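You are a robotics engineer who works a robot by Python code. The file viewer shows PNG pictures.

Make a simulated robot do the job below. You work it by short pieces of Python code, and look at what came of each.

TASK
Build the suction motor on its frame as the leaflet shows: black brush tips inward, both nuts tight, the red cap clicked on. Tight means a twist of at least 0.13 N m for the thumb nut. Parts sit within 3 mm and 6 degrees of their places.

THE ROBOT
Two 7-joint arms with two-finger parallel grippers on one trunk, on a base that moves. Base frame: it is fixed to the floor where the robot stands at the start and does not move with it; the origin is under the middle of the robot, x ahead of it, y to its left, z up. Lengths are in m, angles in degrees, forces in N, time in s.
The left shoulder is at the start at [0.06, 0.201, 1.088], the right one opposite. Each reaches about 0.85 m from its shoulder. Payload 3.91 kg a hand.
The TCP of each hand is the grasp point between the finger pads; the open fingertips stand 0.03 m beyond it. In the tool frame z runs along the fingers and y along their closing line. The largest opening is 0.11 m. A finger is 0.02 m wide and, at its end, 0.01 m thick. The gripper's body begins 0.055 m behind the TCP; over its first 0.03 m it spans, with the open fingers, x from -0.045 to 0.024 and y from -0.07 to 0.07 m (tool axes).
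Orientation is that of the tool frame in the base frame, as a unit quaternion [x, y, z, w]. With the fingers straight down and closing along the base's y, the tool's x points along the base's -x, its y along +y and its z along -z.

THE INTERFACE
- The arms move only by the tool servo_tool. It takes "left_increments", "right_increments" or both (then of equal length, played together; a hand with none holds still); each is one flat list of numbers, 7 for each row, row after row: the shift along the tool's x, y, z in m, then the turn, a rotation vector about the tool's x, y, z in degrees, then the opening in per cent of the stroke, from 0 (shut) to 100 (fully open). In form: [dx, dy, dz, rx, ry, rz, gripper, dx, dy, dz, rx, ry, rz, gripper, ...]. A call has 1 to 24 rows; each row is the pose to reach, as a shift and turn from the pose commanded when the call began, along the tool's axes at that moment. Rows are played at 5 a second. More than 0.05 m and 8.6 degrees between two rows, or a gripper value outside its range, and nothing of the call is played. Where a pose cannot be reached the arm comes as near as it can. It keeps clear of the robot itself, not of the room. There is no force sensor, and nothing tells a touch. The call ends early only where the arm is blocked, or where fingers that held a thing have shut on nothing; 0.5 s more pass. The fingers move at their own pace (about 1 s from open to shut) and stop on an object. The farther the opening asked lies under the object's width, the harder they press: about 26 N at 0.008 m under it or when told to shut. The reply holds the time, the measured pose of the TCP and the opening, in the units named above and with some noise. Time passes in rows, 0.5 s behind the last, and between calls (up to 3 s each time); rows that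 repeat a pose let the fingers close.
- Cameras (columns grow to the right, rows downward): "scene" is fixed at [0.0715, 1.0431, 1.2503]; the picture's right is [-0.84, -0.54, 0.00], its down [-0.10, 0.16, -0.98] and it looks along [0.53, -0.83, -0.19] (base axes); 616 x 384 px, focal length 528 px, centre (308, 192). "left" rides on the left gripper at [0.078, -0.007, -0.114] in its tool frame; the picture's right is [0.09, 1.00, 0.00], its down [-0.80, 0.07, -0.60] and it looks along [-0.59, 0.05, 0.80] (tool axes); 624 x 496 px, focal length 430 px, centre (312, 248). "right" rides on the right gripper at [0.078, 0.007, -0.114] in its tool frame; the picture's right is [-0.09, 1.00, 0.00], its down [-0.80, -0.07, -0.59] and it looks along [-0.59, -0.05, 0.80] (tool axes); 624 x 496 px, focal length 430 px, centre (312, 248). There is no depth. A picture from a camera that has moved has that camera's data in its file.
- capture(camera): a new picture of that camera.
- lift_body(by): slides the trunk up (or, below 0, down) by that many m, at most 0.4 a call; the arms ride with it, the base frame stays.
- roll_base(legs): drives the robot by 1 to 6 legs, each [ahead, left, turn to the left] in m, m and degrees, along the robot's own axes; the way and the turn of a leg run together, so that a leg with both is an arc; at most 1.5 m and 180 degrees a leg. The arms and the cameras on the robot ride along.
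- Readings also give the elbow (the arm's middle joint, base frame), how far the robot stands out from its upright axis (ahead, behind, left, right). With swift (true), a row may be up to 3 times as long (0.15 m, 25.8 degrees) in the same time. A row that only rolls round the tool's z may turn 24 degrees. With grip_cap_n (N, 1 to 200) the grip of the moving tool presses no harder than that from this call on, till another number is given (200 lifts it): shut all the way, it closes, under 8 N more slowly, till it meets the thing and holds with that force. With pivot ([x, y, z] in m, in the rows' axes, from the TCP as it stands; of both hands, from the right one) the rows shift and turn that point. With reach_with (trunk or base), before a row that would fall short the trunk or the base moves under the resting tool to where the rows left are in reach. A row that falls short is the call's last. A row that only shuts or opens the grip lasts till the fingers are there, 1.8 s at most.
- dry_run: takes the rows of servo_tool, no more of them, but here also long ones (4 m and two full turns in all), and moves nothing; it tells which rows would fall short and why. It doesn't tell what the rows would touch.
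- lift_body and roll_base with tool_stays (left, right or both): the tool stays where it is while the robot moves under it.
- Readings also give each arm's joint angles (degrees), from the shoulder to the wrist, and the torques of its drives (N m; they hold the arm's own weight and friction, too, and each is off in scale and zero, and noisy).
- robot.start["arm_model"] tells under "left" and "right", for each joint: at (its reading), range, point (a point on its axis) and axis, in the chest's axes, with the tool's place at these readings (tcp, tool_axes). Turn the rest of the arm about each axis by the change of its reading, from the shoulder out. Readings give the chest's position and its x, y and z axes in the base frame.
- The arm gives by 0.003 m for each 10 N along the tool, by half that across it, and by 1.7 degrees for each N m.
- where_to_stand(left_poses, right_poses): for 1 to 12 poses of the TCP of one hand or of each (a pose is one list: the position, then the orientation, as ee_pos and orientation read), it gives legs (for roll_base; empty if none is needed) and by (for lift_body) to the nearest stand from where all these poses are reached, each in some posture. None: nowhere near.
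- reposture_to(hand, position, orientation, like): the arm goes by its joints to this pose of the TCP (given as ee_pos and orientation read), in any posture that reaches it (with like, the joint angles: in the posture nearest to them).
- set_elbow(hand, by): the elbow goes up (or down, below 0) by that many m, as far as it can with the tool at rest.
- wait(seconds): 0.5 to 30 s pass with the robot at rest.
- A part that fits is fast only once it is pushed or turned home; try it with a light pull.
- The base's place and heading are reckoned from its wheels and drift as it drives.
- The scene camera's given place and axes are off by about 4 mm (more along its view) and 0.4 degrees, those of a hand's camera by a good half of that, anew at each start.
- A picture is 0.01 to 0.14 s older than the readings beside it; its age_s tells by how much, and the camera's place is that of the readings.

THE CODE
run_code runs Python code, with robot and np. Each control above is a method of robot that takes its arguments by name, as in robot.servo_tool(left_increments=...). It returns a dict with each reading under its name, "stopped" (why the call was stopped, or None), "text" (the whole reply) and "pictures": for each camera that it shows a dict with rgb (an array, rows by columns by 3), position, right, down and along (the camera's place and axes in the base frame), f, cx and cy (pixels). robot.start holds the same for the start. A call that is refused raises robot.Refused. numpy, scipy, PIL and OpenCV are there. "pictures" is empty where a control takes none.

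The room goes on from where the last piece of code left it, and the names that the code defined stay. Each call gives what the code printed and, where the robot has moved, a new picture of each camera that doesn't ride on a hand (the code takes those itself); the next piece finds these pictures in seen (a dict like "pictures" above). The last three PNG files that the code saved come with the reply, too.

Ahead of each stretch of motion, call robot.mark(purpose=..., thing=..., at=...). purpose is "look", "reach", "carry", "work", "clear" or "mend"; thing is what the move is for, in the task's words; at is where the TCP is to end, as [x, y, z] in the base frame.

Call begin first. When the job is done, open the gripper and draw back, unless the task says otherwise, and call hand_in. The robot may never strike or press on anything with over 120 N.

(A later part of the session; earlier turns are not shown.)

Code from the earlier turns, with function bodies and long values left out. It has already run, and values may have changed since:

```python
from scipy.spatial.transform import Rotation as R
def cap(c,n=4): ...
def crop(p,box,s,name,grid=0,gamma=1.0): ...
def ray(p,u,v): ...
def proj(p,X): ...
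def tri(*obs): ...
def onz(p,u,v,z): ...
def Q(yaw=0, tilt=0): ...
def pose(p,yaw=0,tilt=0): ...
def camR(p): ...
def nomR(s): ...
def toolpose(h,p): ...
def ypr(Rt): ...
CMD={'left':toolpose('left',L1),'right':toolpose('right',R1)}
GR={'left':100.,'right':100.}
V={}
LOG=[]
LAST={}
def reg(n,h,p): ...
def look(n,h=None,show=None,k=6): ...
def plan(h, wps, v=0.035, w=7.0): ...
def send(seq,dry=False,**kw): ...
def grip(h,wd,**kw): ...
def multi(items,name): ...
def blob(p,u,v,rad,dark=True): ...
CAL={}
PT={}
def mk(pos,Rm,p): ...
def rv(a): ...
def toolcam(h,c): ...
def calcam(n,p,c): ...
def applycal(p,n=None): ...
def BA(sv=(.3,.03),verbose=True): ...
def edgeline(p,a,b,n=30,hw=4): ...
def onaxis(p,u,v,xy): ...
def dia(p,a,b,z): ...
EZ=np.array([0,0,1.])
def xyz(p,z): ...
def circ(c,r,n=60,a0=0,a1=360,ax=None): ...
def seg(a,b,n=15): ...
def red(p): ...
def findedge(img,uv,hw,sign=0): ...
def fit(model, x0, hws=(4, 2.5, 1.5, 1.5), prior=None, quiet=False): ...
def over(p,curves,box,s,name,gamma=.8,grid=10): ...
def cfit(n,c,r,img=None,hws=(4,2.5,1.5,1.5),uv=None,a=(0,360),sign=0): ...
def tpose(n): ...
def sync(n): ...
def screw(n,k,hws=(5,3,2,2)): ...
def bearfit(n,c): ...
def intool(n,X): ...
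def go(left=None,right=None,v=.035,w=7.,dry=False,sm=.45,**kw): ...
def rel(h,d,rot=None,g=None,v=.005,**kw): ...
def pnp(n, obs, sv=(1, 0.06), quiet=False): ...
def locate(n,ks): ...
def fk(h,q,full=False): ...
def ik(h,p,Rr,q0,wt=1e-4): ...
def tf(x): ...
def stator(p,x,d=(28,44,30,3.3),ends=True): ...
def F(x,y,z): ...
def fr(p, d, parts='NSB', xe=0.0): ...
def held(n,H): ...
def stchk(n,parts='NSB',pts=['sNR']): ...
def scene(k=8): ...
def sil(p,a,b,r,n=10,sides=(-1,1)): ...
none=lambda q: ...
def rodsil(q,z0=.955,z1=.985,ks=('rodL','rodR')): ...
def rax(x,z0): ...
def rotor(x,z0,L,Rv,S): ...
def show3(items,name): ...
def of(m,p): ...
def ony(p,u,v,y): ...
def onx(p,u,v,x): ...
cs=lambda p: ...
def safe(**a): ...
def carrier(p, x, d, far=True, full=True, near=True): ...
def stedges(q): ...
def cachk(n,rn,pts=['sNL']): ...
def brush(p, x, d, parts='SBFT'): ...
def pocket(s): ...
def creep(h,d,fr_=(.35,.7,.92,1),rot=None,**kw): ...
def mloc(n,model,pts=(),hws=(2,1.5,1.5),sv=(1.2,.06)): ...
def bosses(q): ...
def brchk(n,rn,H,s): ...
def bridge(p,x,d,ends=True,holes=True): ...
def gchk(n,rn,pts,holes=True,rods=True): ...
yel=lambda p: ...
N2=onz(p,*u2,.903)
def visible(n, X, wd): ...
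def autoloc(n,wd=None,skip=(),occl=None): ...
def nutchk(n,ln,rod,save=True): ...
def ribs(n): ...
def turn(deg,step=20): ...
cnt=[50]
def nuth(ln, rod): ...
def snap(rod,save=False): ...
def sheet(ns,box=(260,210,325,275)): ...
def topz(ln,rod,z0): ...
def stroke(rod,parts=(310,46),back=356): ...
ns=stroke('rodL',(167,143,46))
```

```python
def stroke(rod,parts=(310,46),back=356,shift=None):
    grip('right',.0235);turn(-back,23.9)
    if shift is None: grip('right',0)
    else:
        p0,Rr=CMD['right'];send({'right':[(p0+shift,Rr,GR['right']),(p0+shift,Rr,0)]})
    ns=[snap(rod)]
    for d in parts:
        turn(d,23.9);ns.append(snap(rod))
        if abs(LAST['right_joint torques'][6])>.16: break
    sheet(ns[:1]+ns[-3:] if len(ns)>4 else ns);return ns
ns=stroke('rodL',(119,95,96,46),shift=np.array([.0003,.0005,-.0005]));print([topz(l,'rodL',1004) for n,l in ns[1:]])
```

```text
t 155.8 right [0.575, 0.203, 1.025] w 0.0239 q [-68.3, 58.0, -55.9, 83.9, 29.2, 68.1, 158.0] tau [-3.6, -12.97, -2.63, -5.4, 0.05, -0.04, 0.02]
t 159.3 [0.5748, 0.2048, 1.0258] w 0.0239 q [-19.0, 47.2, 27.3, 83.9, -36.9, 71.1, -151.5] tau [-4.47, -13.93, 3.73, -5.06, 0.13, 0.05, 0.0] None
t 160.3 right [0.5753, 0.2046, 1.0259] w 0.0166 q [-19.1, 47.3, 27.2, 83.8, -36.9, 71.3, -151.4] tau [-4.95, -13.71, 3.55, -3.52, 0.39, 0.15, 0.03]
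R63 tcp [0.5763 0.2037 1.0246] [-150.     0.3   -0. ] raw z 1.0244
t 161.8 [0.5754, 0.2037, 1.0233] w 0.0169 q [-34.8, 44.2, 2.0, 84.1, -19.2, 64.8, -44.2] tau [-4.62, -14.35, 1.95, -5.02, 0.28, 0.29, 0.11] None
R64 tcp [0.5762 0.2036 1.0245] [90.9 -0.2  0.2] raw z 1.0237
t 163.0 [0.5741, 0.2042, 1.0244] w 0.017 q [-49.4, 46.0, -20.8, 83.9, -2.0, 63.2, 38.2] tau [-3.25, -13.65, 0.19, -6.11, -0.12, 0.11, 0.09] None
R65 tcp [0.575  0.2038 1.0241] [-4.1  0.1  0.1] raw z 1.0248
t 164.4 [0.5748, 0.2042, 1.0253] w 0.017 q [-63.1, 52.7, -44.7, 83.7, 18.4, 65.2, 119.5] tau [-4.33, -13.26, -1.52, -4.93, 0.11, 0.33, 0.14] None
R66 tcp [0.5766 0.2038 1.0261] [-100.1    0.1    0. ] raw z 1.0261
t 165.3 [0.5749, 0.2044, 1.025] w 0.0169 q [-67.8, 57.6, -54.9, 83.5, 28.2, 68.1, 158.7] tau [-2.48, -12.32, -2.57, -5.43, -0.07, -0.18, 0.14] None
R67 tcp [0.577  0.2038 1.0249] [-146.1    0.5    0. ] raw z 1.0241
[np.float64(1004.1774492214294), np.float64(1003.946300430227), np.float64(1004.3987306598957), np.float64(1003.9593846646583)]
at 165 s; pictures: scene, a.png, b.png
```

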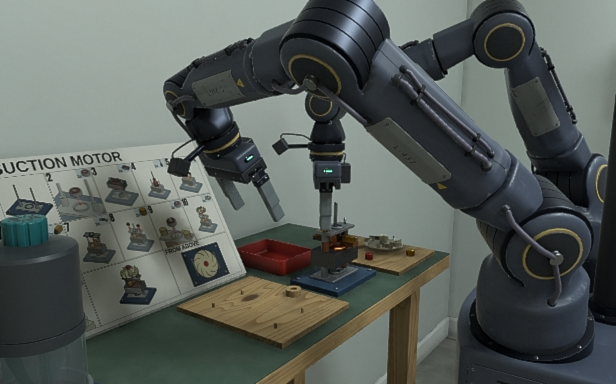

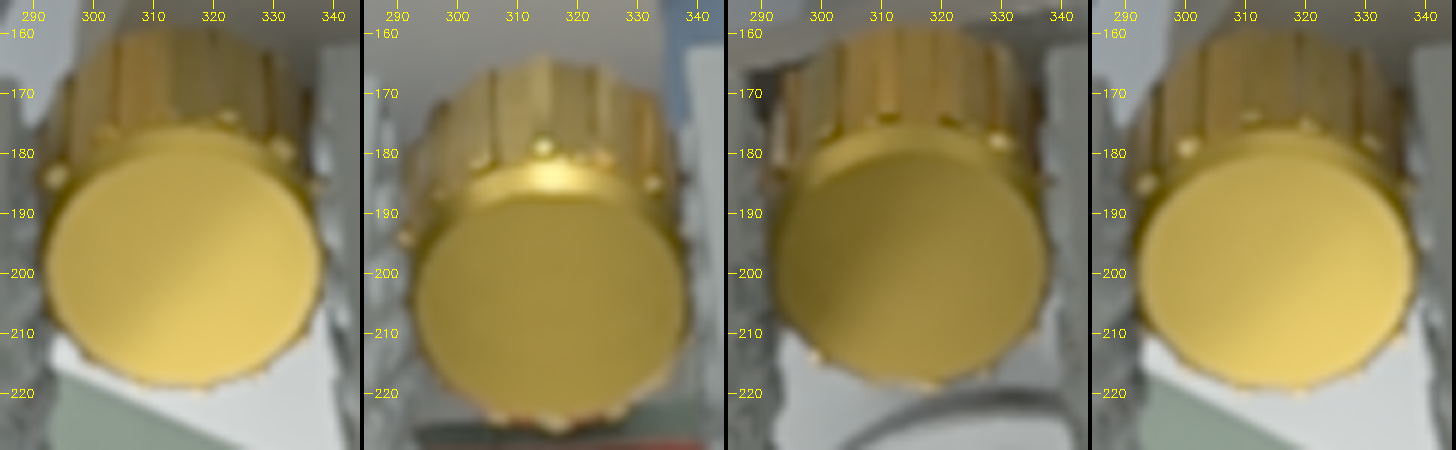

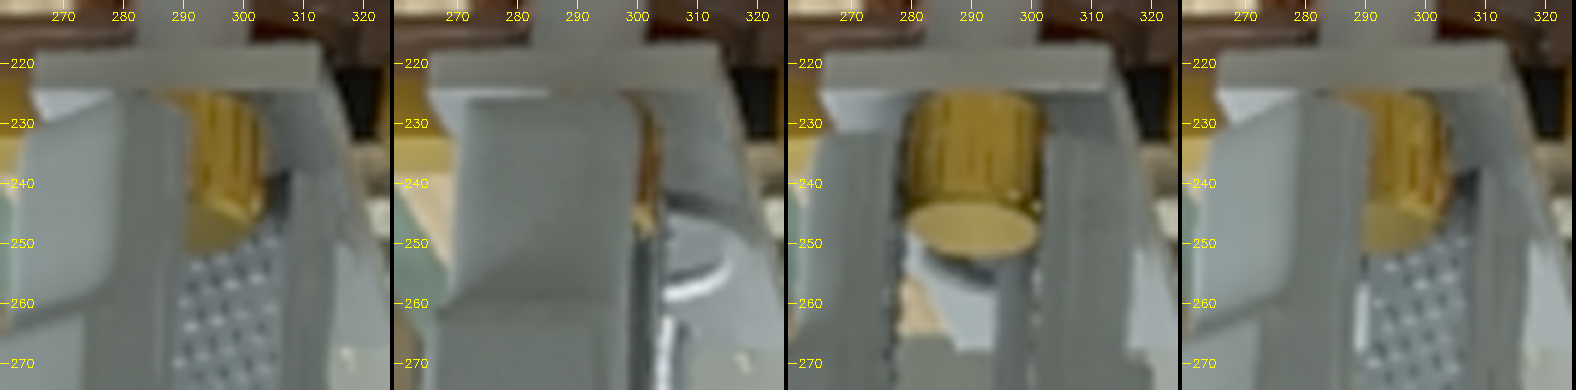

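```python
grip('right',.0235);turn(-25,23.9);n0=snap('rodL');turn(-57,19)
p0,Rr=CMD['right'];p1=p0-.0035*EZ
send({'right':[(p0-.002*EZ,Rr,GR['right']),(p1,Rr,GR['right']),(p1,Rr,0)]},grip_cap_n=200)
ns=[n0,snap('rodL')]
turn(28,7);ns.append(snap('rodL'))
turn(29,7.3);ns.append(snap('rodL'))
sheet(ns)
```

```text
t 166.0 right [0.5747, 0.2039, 1.024] w 0.0242 q [-67.6, 57.7, -54.9, 83.4, 28.1, 68.1, 158.7] tau [-4.0, -13.81, -2.6, -5.14, 0.01, -0.08, 0.02]
t 166.8 [0.5757, 0.2058, 1.0269] w 0.0242 q [-65.2, 54.7, -49.0, 83.4, 22.4, 66.4, 137.7] tau [-3.29, -12.71, -1.9, -5.88, -0.01, 0.08, 0.03] None
R68 tcp [0.5763 0.2046 1.0257] [-120.9    0.1   -0.1] raw z 1.0252
t 167.9 [0.5741, 0.2045, 1.0255] w 0.0242 q [-58.2, 49.7, -35.9, 83.7, 10.6, 63.9, 89.0] tau [-4.24, -12.74, -1.19, -6.06, -0.01, 0.07, 0.05] None
t 169.0 right [0.574, 0.2056, 1.0229] w 0.0172 q [-58.2, 50.1, -35.8, 83.7, 10.7, 63.7, 89.3] tau [-2.81, -12.89, -1.12, -4.38, -0.14, 0.3, -0.04]
R69 tcp [0.5764 0.2047 1.0227] [-64.3   0.3  -0. ] raw z 1.0215
t 170.2 [0.5753, 0.2042, 1.0222] w 0.0167 q [-61.7, 52.1, -42.3, 84.0, 16.6, 64.3, 112.8] tau [-4.37, -12.95, -1.38, -4.83, 0.22, 0.49, 0.11] None
R70 tcp [0.5765 0.2039 1.0228] [-91.9   0.1   0.1] raw z 1.0215
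t 171.3 [0.5751, 0.2042, 1.0219] w 0.0171 q [-65.0, 55.0, -48.9, 83.9, 22.7, 65.7, 137.3] tau [-3.99, -12.01, -1.77, -5.2, 0.29, 0.23, 0.15] None
R71 tcp [0.5752 0.2032 1.0198] [-121.     0.1   -0. ] raw z 1.0206
at 171 s; pictures: scene, a.png, b.png
```

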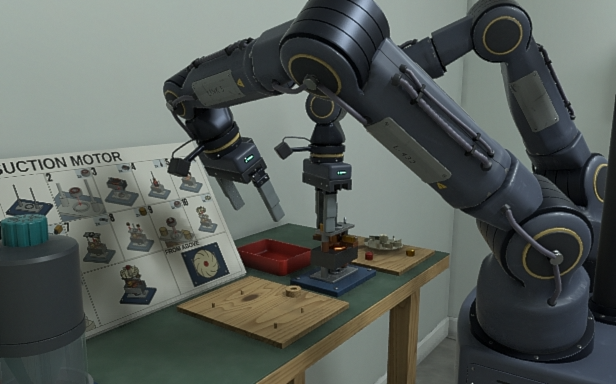

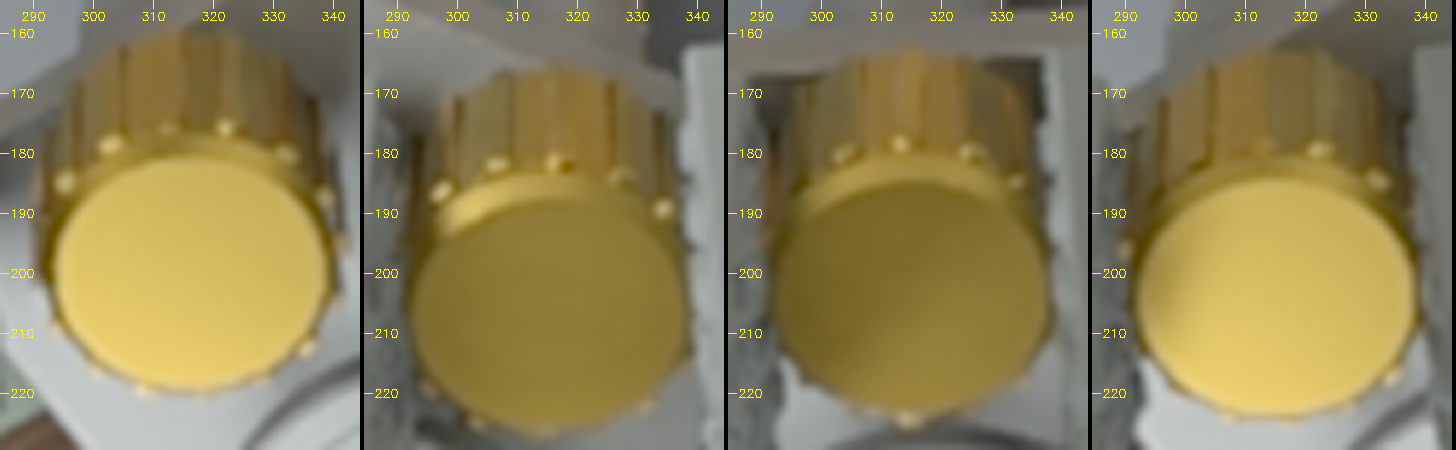

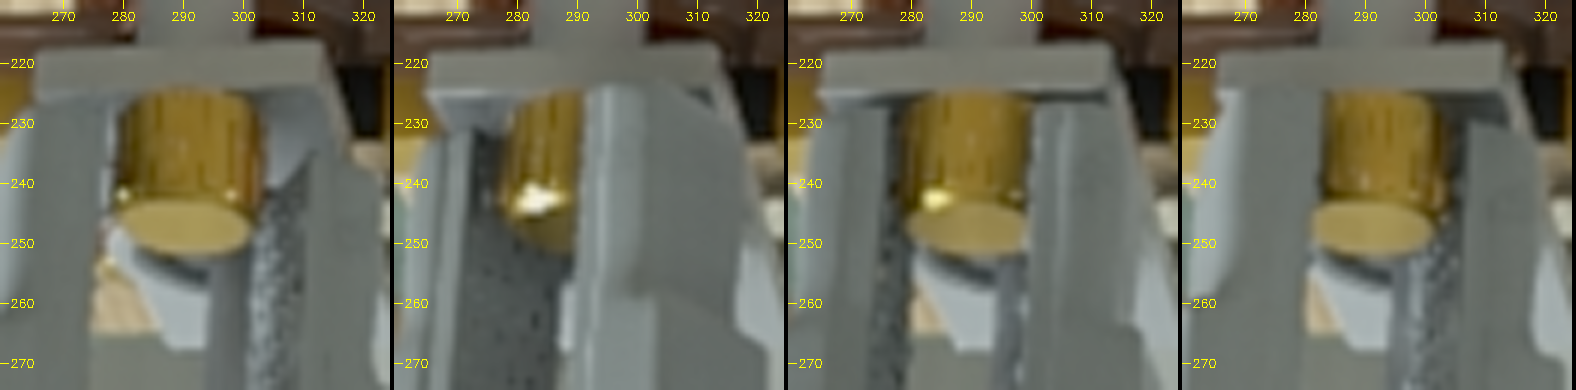

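```python
def twist(ds):
    p0,Rr=CMD['right'];return send({'right':[(p0,Rr*R.from_euler('z',d,degrees=True),0) for d in ds]})
twist([2,4,5.5,6.6,7.4,8]);ns=[ns[-1],snap('rodL')];sheet(ns)
print([round(topz(l,'rodL',1004),2) for l in('L61','L66','L68','L70','L71','L72')])
print([(l['time'],l['right_joint torques'][6]) for l in LOG if l['time']<118])
```

```text
t 173.0 right [0.5751, 0.2044, 1.0218] w 0.0169 q [-66.5, 56.3, -51.7, 84.0, 25.2, 66.2, 143.6] tau [-3.63, -14.03, -1.89, -5.93, 0.38, -0.11, 0.01]
R72 tcp [0.5767 0.2036 1.0215] [-129.     0.1   -0. ] raw z 1.021
[np.float64(1004.6), np.float64(1004.4), np.float64(1004.34), np.float64(1004.24), np.float64(1004.21), np.float64(1004.17)]
[(4.7, 0.02), (7.2, 0.02), (8.5, 0.01), (9.6, 0.01), (12.9, 0.0), (13.7, -0.01), (14.3, 0.07), (15.1, 0.02), (15.9, -0.04), (18.9, 0.01), (25.5, 0.04), (26.9, 0.11), (30.1, -0.01), (30.6, -0.01), (31.7, 0.05), (34.3, -0.01), (34.7, -0.01), (35.5, 0.03), (39.2, 0.05), (41.4, 0.02), (42.8, 0.01), (43.8, 0.02), (46.9, 0.01), (48.7, 0.01), (50.0, 0.0), (51.0, -0.01), (54.7, 0.01), (56.1, 0.01), (57.5, 0.02), (61.5, 0.02), (62.8, 0.02), (64.9, 0.02), (65.7, 0.01), (68.6, 0.03), (69.6, 0.01), (70.8, 0.02), (73.5, 0.01), (74.8, 0.01), (75.9, 0.01), (76.6, 0.01), (80.4, 0.03), (81.7, 0.01), (82.7, 0.01), (86.7, 0.01), (87.8, 0.01), (89.0, 0.01), (90.0, 0.01), (93.0, 0.01), (94.2, 0.01), (95.7, 0.01), (99.1, 0.02), (100.8, 0.02), (102.2, 0.01), (103.9, -0.02), (104.7, 0.01), (108.7, 0.02), (111.4, 0.07), (112.5, 0.05), (113.6, -0.04), (117.0, -0.03)]
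at 173 s; pictures: scene, a.png, b.png
```

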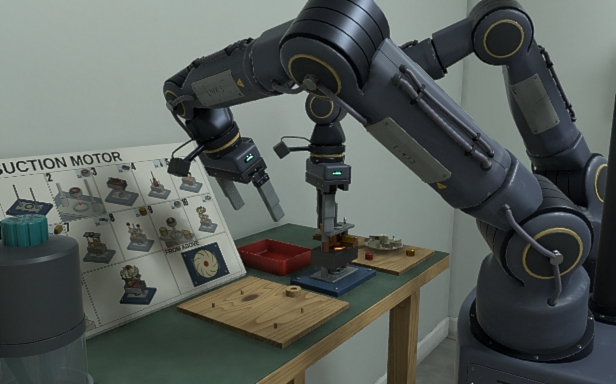

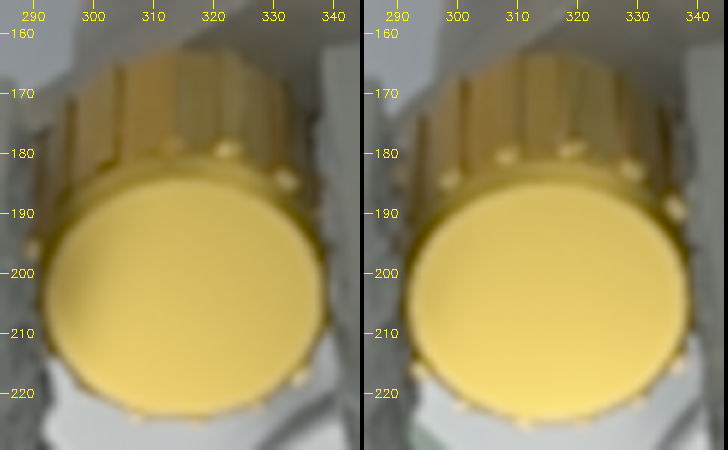

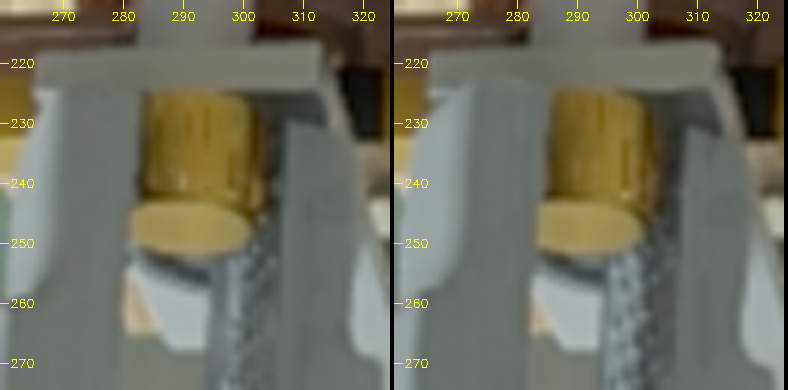

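```python
robot.mark(purpose='clear',thing='first thumb nut',at=[.572,.205,1.085])
grip('right',.024)
robot.mark(purpose='reach',thing='second thumb nut',at=list(xyz(N2,.9245)))
p0=CMD['right'][0]
safe(right=[(p0+.015*EZ,Q(-125)),(xyz(p0,1.088),Q(-100)),([.53,.10,1.085],Q(-45),.034),(xyz(N2,1.01)+[0,.01,0],Q(15),.036),(xyz(N2,.948)-[.001,0,0],Q(35))],w=8.3)
look('R73',show='a.png');look('L73');mloc('L73',none,['sNL','sFL','sFR']);S=scene()
multi([(V['L73'],(235,170,365,310),6,10,.7),(S,(305,195,365,265),10,10,.6)],'b.png')
```

```text
t 173.8 right [0.5749, 0.2049, 1.0224] w 0.0238 q [-66.2, 56.2, -51.5, 83.8, 25.4, 66.5, 143.4] tau [-3.23, -13.74, -2.14, -5.29, 0.06, -0.04, -0.03]
every row is in reach
t 178.8 right [0.4992, -0.0423, 0.9506] w 0.0369 q [-28.5, 24.7, -28.2, 120.9, -13.4, 38.7, -22.1] tau [-3.21, -7.86, 0.94, -4.16, 0.04, 0.11, 0.01]
R73 tool [ 0.5007 -0.042   0.9492] [35.    0.17  0.21] cmd [ 0.4988 -0.0429  0.948 ] [35.  0. -0.] rd (array([ 0.4992, -0.0423,  0.9506]), array([-0.3  ,  0.954,  0.003, -0.001]), 0.0369)
L73 tool [0.6235 0.3644 1.0748] [-103.15    7.76  -29.12] cmd [0.625 0.365 1.075] [-103.06    7.44  -29.15] rd (array([0.6238, 0.3652, 1.0743]), array([ 0.767,  0.586, -0.208,  0.155]), 0.1022)
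fit [ 0.04  0.24  0.02  0.    0.01 -0.02] mad px 0.2 used 1.0
L73 [ 2.   0.2 -1. ] [0.6255 0.3646 1.0738] [-103.16    7.78  -29.12] cmd [0.625 0.365 1.075]
at 179 s; pictures: scene, a.png, b.png
```

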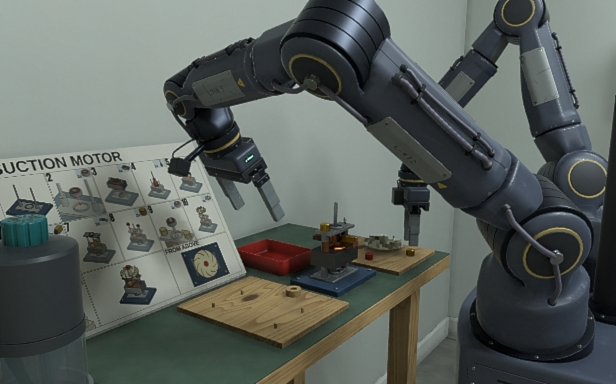

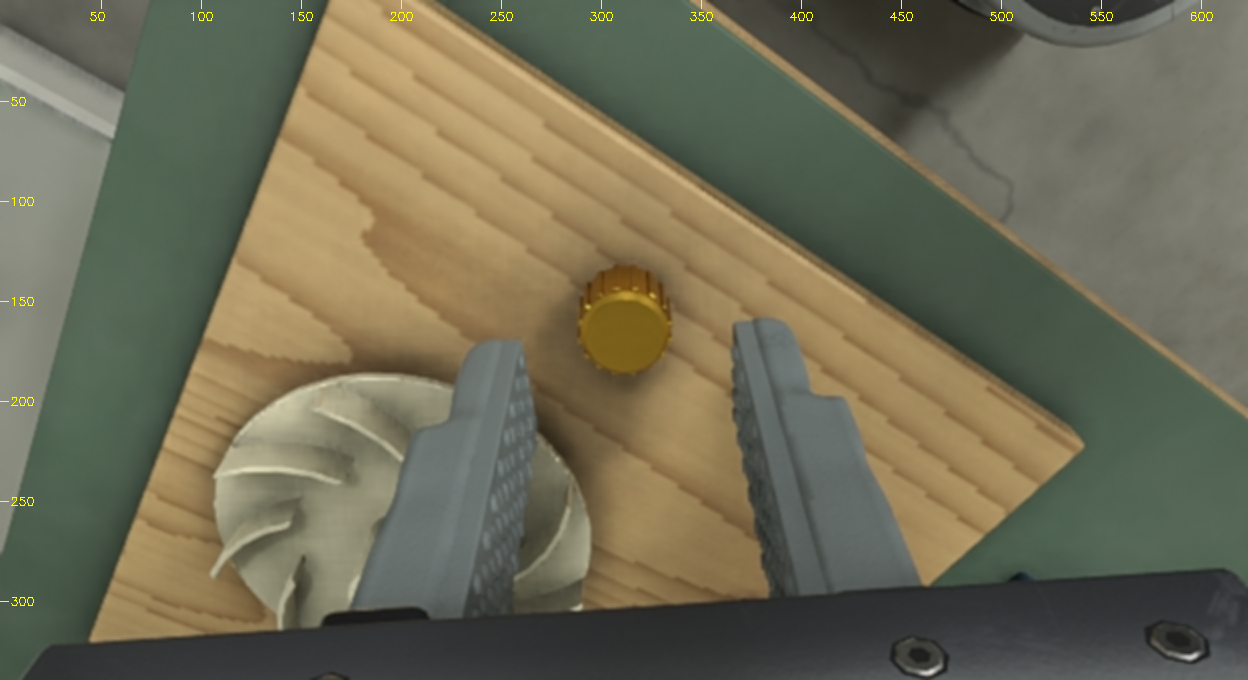

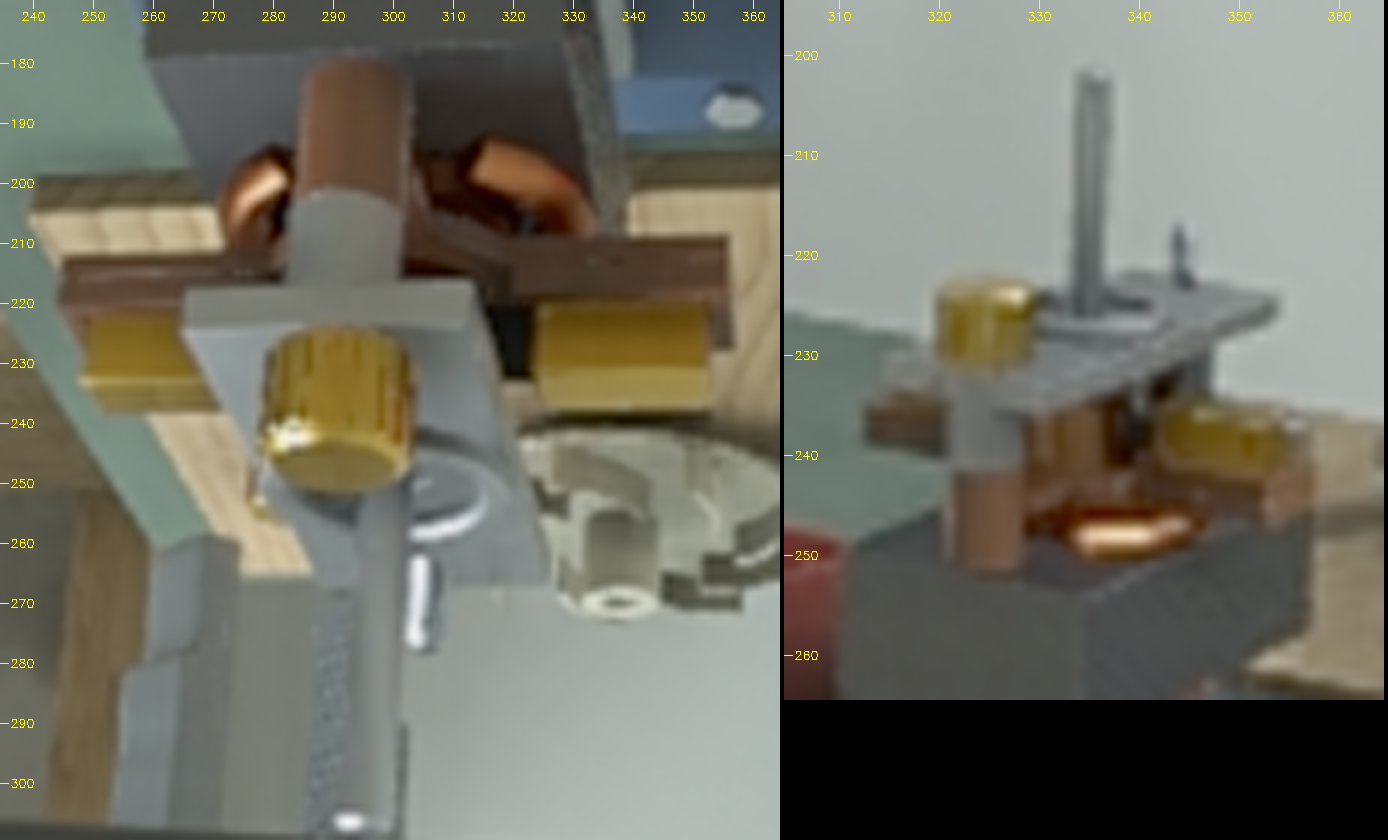

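```python
p=V['R73'];u1=cfit('R73',N2,.008,yel,uv=(311.5,168),hws=(1.5,1.5,1))
pnp('R73',[(N2,u1),(PT['bR1'],(542,222.5))]);e=tpose('R73')[0]-CMD['right'][0];print(e)
g=xyz(N2,.9245)-.7*e
safe(right=[(g,Q(35),.028)],v=.012)
grip('right',0,grip_cap_n=200)
p=look('R74');u1=cfit('R74',N2,.008,yel,uv=(315.3,202),hws=(3,2,1.5,1.5))
zt=(V['R74']['tp'][0][2]+LAST['right_ee_pos'][2]-.0005)/2;CAL['R74']=np.r_[0,0,(zt-V['R74']['tp'][0][2])*1e3,0,0,0];applycal(p,'R74')
HN=intool('R74',onz(p,*u1,.903));print(HN);over(p,[circ(onz(p,*u1,.903),.008,30)],(260,140,370,250),7,'c.png')
assert .016<LAST['right_width']<.019
NY=215
hov=xyz(PT['rodR'],1.0013+.014+.004)-Q(NY).apply(HN)-[.0012,.0002,0]
robot.mark(purpose='carry',thing='second thumb nut',at=list(xyz(PT['rodR'],1.027)))
p0=CMD['right'][0]
r=safe(right=[(p0+.04*EZ,Q(45),None,.025),([.52,.02,1.04],Q(110)),([.56,.105,1.08],Q(175)),(xyz(hov,1.07)+[0,-.002,0],Q(205)),(hov,Q(NY),None,.016)],v=.032,w=8.2,sm=.3)
print([l for l in r['text'].split('\n') if 'allow' in l or 'elbow' in l]);look('R75');look('L75');e=nutchk('R75','L75','rodR')
```

```text
fit [500.52 -43.19   7.98] mad px 0.12 used 0.9
pnp R73 [-0.88  0.14  0.83  0.03  0.   -0.06] [ 0.  -0.4 -0.   1.6] [ 0.4998 -0.0418  0.9501]
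[0.001  0.0011 0.0021]
every row is in reach
t 179.7 right [0.4999, -0.0424, 0.9259] w 0.0283 q [-25.9, 28.7, -27.4, 121.6, -12.7, 33.8, -23.0] tau [-3.38, -8.84, 0.68, -3.24, 0.04, -0.05, 0.0]
t 180.5 right [0.5, -0.0425, 0.9254] w 0.0171 q [-25.9, 28.9, -27.3, 121.5, -12.6, 33.8, -23.0] tau [-3.37, -8.46, 0.71, -3.47, 0.03, 0.05, 0.01]
R74 tool [ 0.5008 -0.042   0.9241] [34.96  0.36  0.33] cmd [ 0.4991 -0.0437  0.923 ] [35.  0. -0.] rd (array([ 0.5   , -0.0425,  0.9254]), array([-0.302,  0.953,  0.003, -0.002]), 0.0171)
fit [500.05 -42.36   8.05] mad px 0.19 used 0.9
[ 0.0006 -0.0001  0.0215]
every row is in reach
t 186.6 right [0.5731, 0.1304, 1.0425] w 0.0171 q [-20.5, 35.7, 13.2, 91.6, -26.9, 66.7, -169.4] tau [-4.08, -13.01, 2.7, -5.4, 0.01, -0.09, 0.02]
['left_elbow: [0.3536, 0.556, 1.2991]', 'right_elbow: [0.366, -0.0764, 1.3708]', "right joints allow a turn about the tool's z of: [360.0, -10.0]"]
R75 tool [0.5731 0.1302 1.0411] [-145.03   -0.11    0.16] cmd [0.5716 0.1318 1.0408] [-145.    0.   -0.] rd (array([0.5731, 0.1304, 1.0425]), array([ 0.954,  0.3  ,  0.001, -0.002]), 0.0171)
L75 tool [0.6235 0.3647 1.0747] [-103.15    7.77  -29.15] cmd [0.625 0.365 1.075] [-103.06    7.44  -29.15] rd (array([0.6238, 0.3655, 1.0742]), array([ 0.767,  0.586, -0.208,  0.155]), 0.1022)
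8 ['sFR']
fit [ 0.03  0.14  0.62 -0.01  0.   -0.24] mad px 0.11 used 0.91
R75 [0.5 0.1 0.1] [0.5736 0.1304 1.0412] [-145.27   -0.11    0.15] cmd [0.5716 0.1318 1.0408]
fit [ 0.1   0.09 -0.07  0.01  0.01 -0.02] mad px 0.1 used 1.0
L75 [ 2.1  0.1 -1.1] [0.6256 0.3648 1.0736] [-103.16    7.78  -29.14] cmd [0.625 0.365 1.075]
fit [ 573.9   130.73 1019.16] mad px 0.11 used 0.88
nut top - rod top [ 0.8976 -1.5278 18.3158] free fit [ 0.7099 -1.6081 17.7936] px [314.9438 198.6854]
at 187 s; pictures: scene, c.png, a.png, b.png
```

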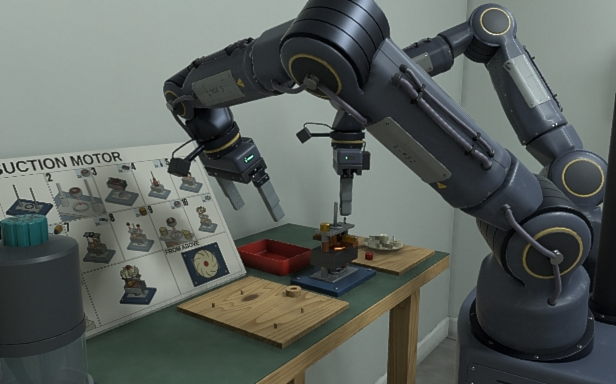

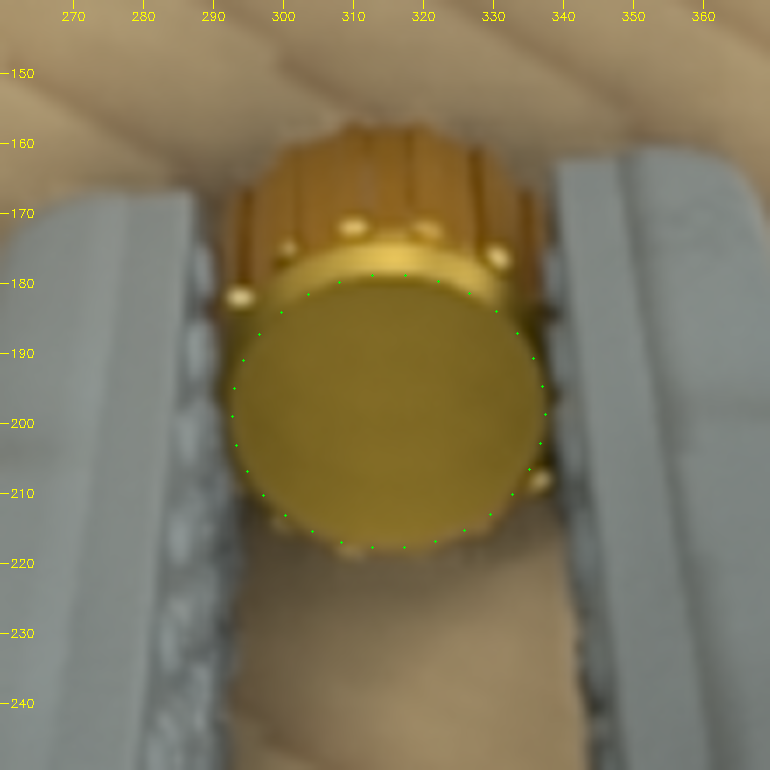

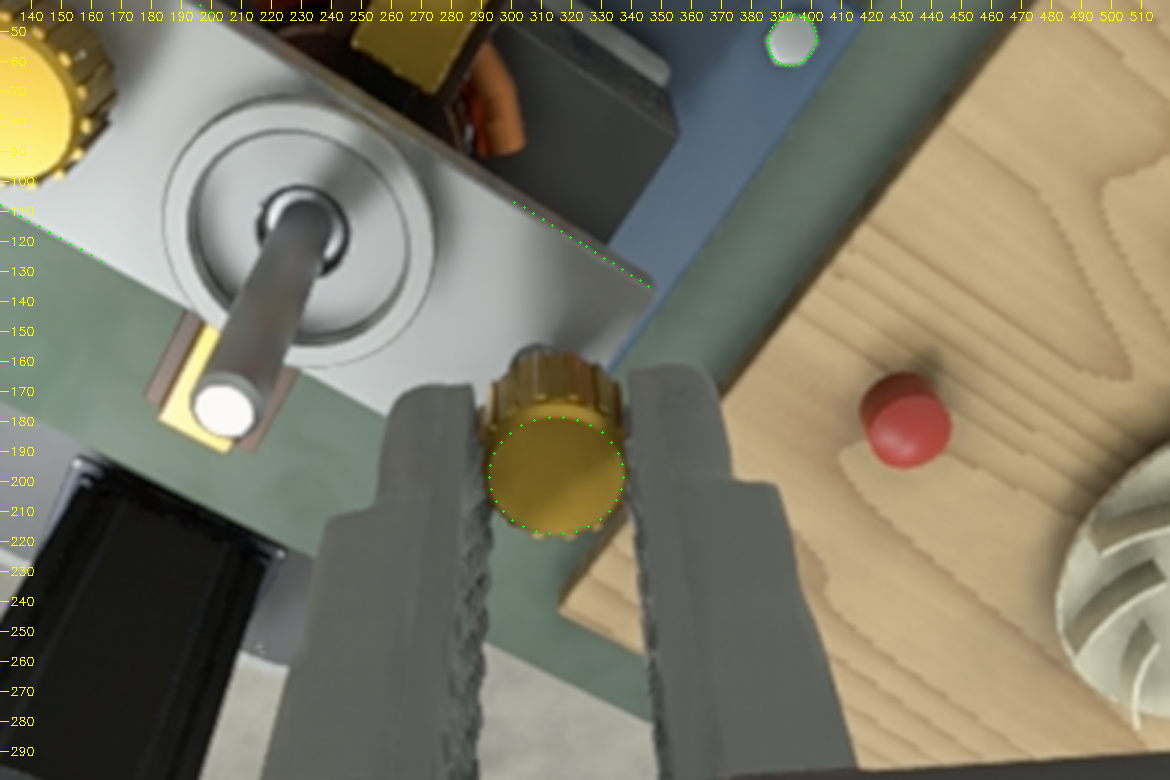

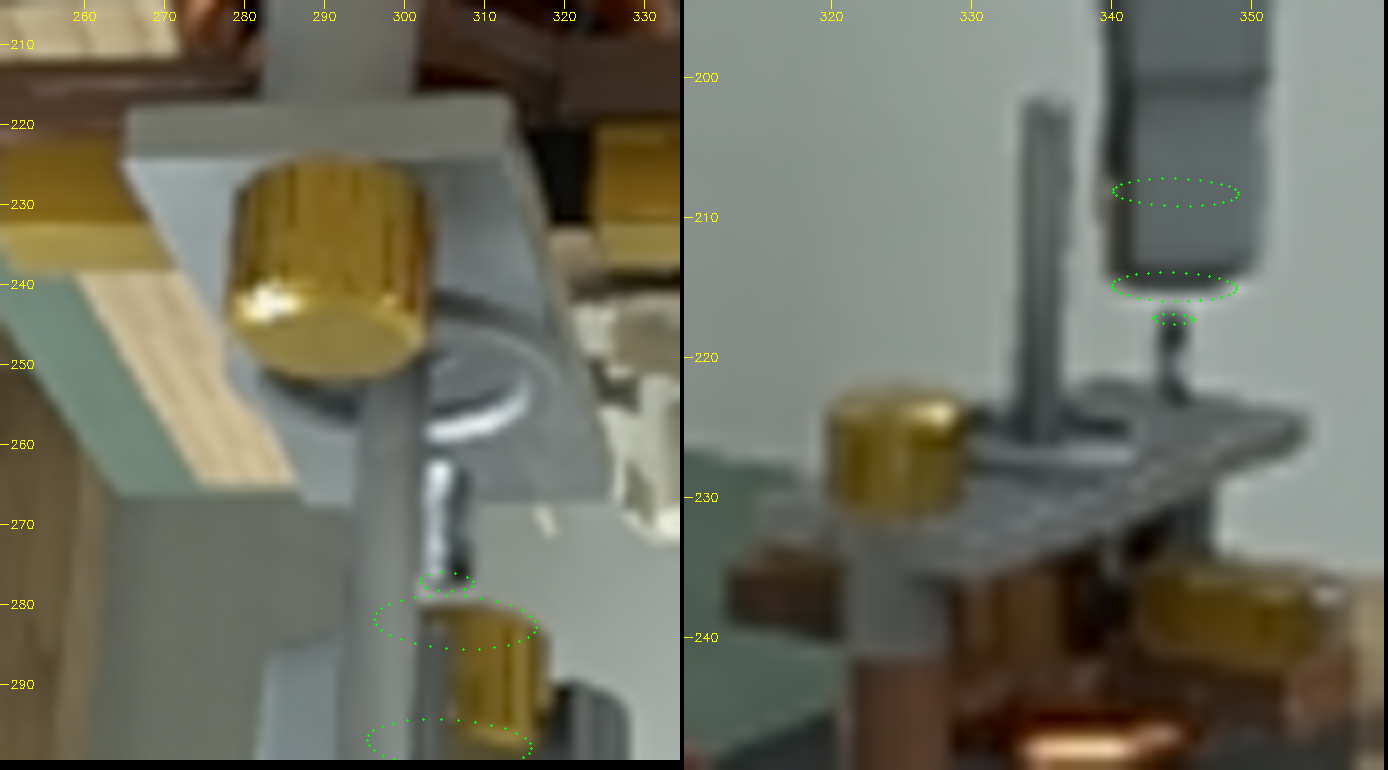

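```python
creep('right',[-.0005,.0006,-.003],(.5,.85,1))
look('R76');look('L76');e=nutchk('R76','L76','rodR')
if np.hypot(*e[:2])<.001:
    p0,Rr=CMD['right'];dz=e[2]-.0058+.0016
    send({'right':[(p0+[-.5*e[0],-.5*e[1],-dz*f],Rr,0) for f in(.12,.32,.55,.75,.9,1)]})
    look('R77');look('L77');e=nutchk('R77','L77','rodR')
```

```text
t 187.5 right [0.5714, 0.1316, 1.0382] w 0.0171 q [-20.6, 36.0, 13.1, 91.9, -27.0, 66.3, -169.0] tau [-3.94, -12.14, 2.53, -5.82, 0.02, 0.04, -0.03]
R76 tool [0.5727 0.1325 1.0373] [-145.12   -0.08    0.2 ] cmd [0.5711 0.1324 1.0378] [-145.    0.   -0.] rd (array([0.5714, 0.1316, 1.0382]), array([ 0.954,  0.3  ,  0.001, -0.002]), 0.0171)
L76 tool [0.6235 0.3647 1.0747] [-103.15    7.77  -29.14] cmd [0.625 0.365 1.075] [-103.06    7.44  -29.15] rd (array([0.6238, 0.3655, 1.0742]), array([ 0.767,  0.586, -0.208,  0.155]), 0.1022)
8 ['sFR']
fit [ 0.07  0.5   0.54 -0.01 -0.01 -0.2 ] mad px 0.15 used 0.91
R76 [ 0.1 -0.5  1. ] [0.5727 0.132  1.0383] [-145.32   -0.09    0.2 ] cmd [0.5711 0.1324 1.0378]
fit [ 0.07  0.05 -0.13  0.01  0.01 -0.02] mad px 0.11 used 1.0
L76 [ 2.1  0.  -1.1] [0.6255 0.3647 1.0736] [-103.16    7.78  -29.14] cmd [0.625 0.365 1.075]
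fit [ 572.96  132.39 1016.16] mad px 0.1 used 0.88
nut top - rod top [ 0.0036  0.1449 15.4447] free fit [-0.2325  0.0482 14.7956] px [314.9163 198.6312]
t 188.9 right [0.5722, 0.132, 1.0287] w 0.0171 q [-20.6, 36.8, 12.9, 92.7, -27.6, 64.8, -168.4] tau [-5.94, -11.52, 3.61, -4.41, 0.68, -0.55, 0.07]
R77 tool [0.5721 0.1321 1.0274] [-145.2    -0.17   -0.04] cmd [0.5711 0.1323 1.0266] [-145.    0.   -0.] rd (array([0.5722, 0.132 , 1.0287]), array([0.954, 0.298, 0.001, 0.001]), 0.0171)
L77 tool [0.6235 0.3641 1.0749] [-103.16    7.77  -29.12] cmd [0.625 0.365 1.075] [-103.06    7.44  -29.15] rd (array([0.6238, 0.3649, 1.0743]), array([ 0.767,  0.586, -0.208,  0.155]), 0.1022)
8 ['sFR']
fit [-0.03  0.28  0.31  0.    0.01 -0.26] mad px 0.11 used 0.92
R77 [-0.  -0.2  0.8] [0.5721 0.1318 1.0282] [-145.46   -0.15   -0.03] cmd [0.5711 0.1323 1.0266]
fit [-0.01  0.49  0.31  0.01  0.01 -0.03] mad px 0.2 used 1.0
L77 [ 2.  -0.  -1.2] [0.6255 0.3641 1.0737] [-103.19    7.79  -29.11] cmd [0.625 0.365 1.075]
fit [ 571.69  131.71 1004.92] mad px 0.11 used 0.92
nut top - rod top [-0.6425 -0.1469  5.3664] free fit [-1.5034 -0.6328  3.5478] px [314.9584 198.7861]
at 189 s; pictures: scene, a.png, b.png
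```

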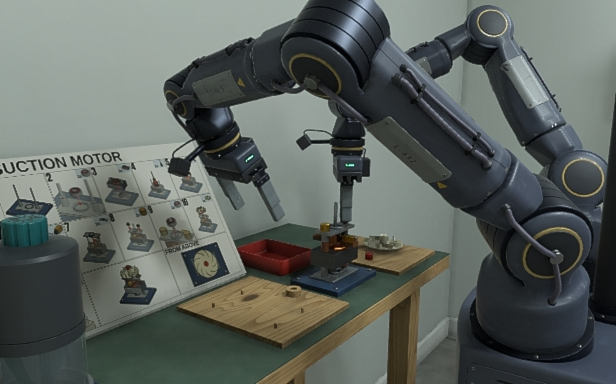

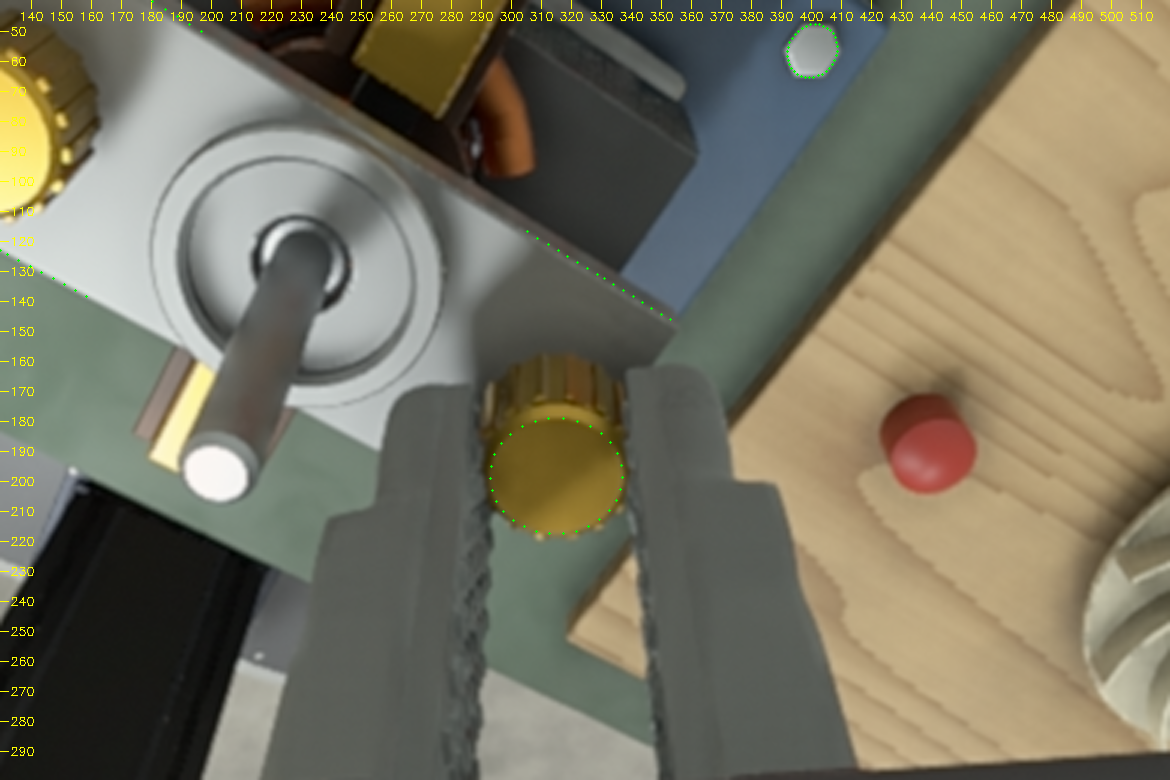

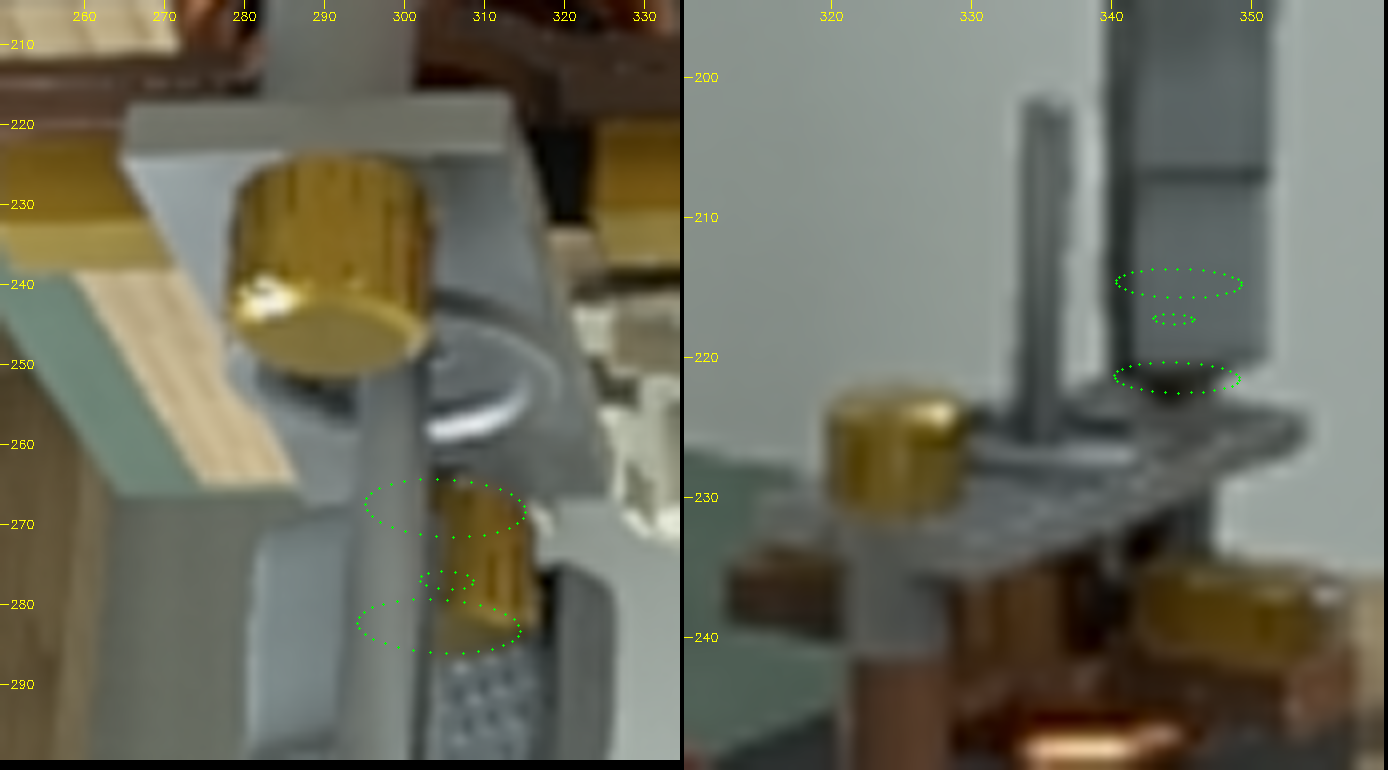

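```python
robot.mark(purpose='work',thing='second thumb nut',at=list(xyz(PT['rodR'],1.024)));cnt[0]=80
rows=[]
for i in range(16): rows+=[0,0,0,0,0,378*(i+1)/16,0]
t=robot.dry_run(right_increments=rows)['text'];print(t)
SD_=378 if 'every row' in t else 356
p0,Rr=CMD['right'];send({'right':[(p0+[.0002,-.0002,-.0008],Rr*R.from_euler('z',4,degrees=True),0)]})
turn(SD_-4,22);ns=[('R77','L77'),snap('rodR',True)]
multi([(V[l],(280,250,330,300),10,5,.7) for n,l in ns],'c.png')
```

```text
every row is in reach
t 189.7 right [0.5722, 0.1321, 1.0286] w 0.0171 q [-21.0, 36.8, 12.1, 92.7, -27.1, 64.7, -164.9] tau [-4.66, -10.34, 2.98, -4.67, 0.34, -0.51, -0.05]
t 193.4 [0.571, 0.131, 1.0272] w 0.0171 q [-72.3, 62.5, -75.0, 93.0, 42.3, 71.4, 155.5] tau [-3.82, -11.05, -3.54, -3.9, -0.09, 0.49, 0.06] None
R81 tcp [0.572 0.132 1.027] [-163.3   -0.1    0.3] raw z 1.0274
at 193 s; pictures: scene, a.png, b.png, c.png
```

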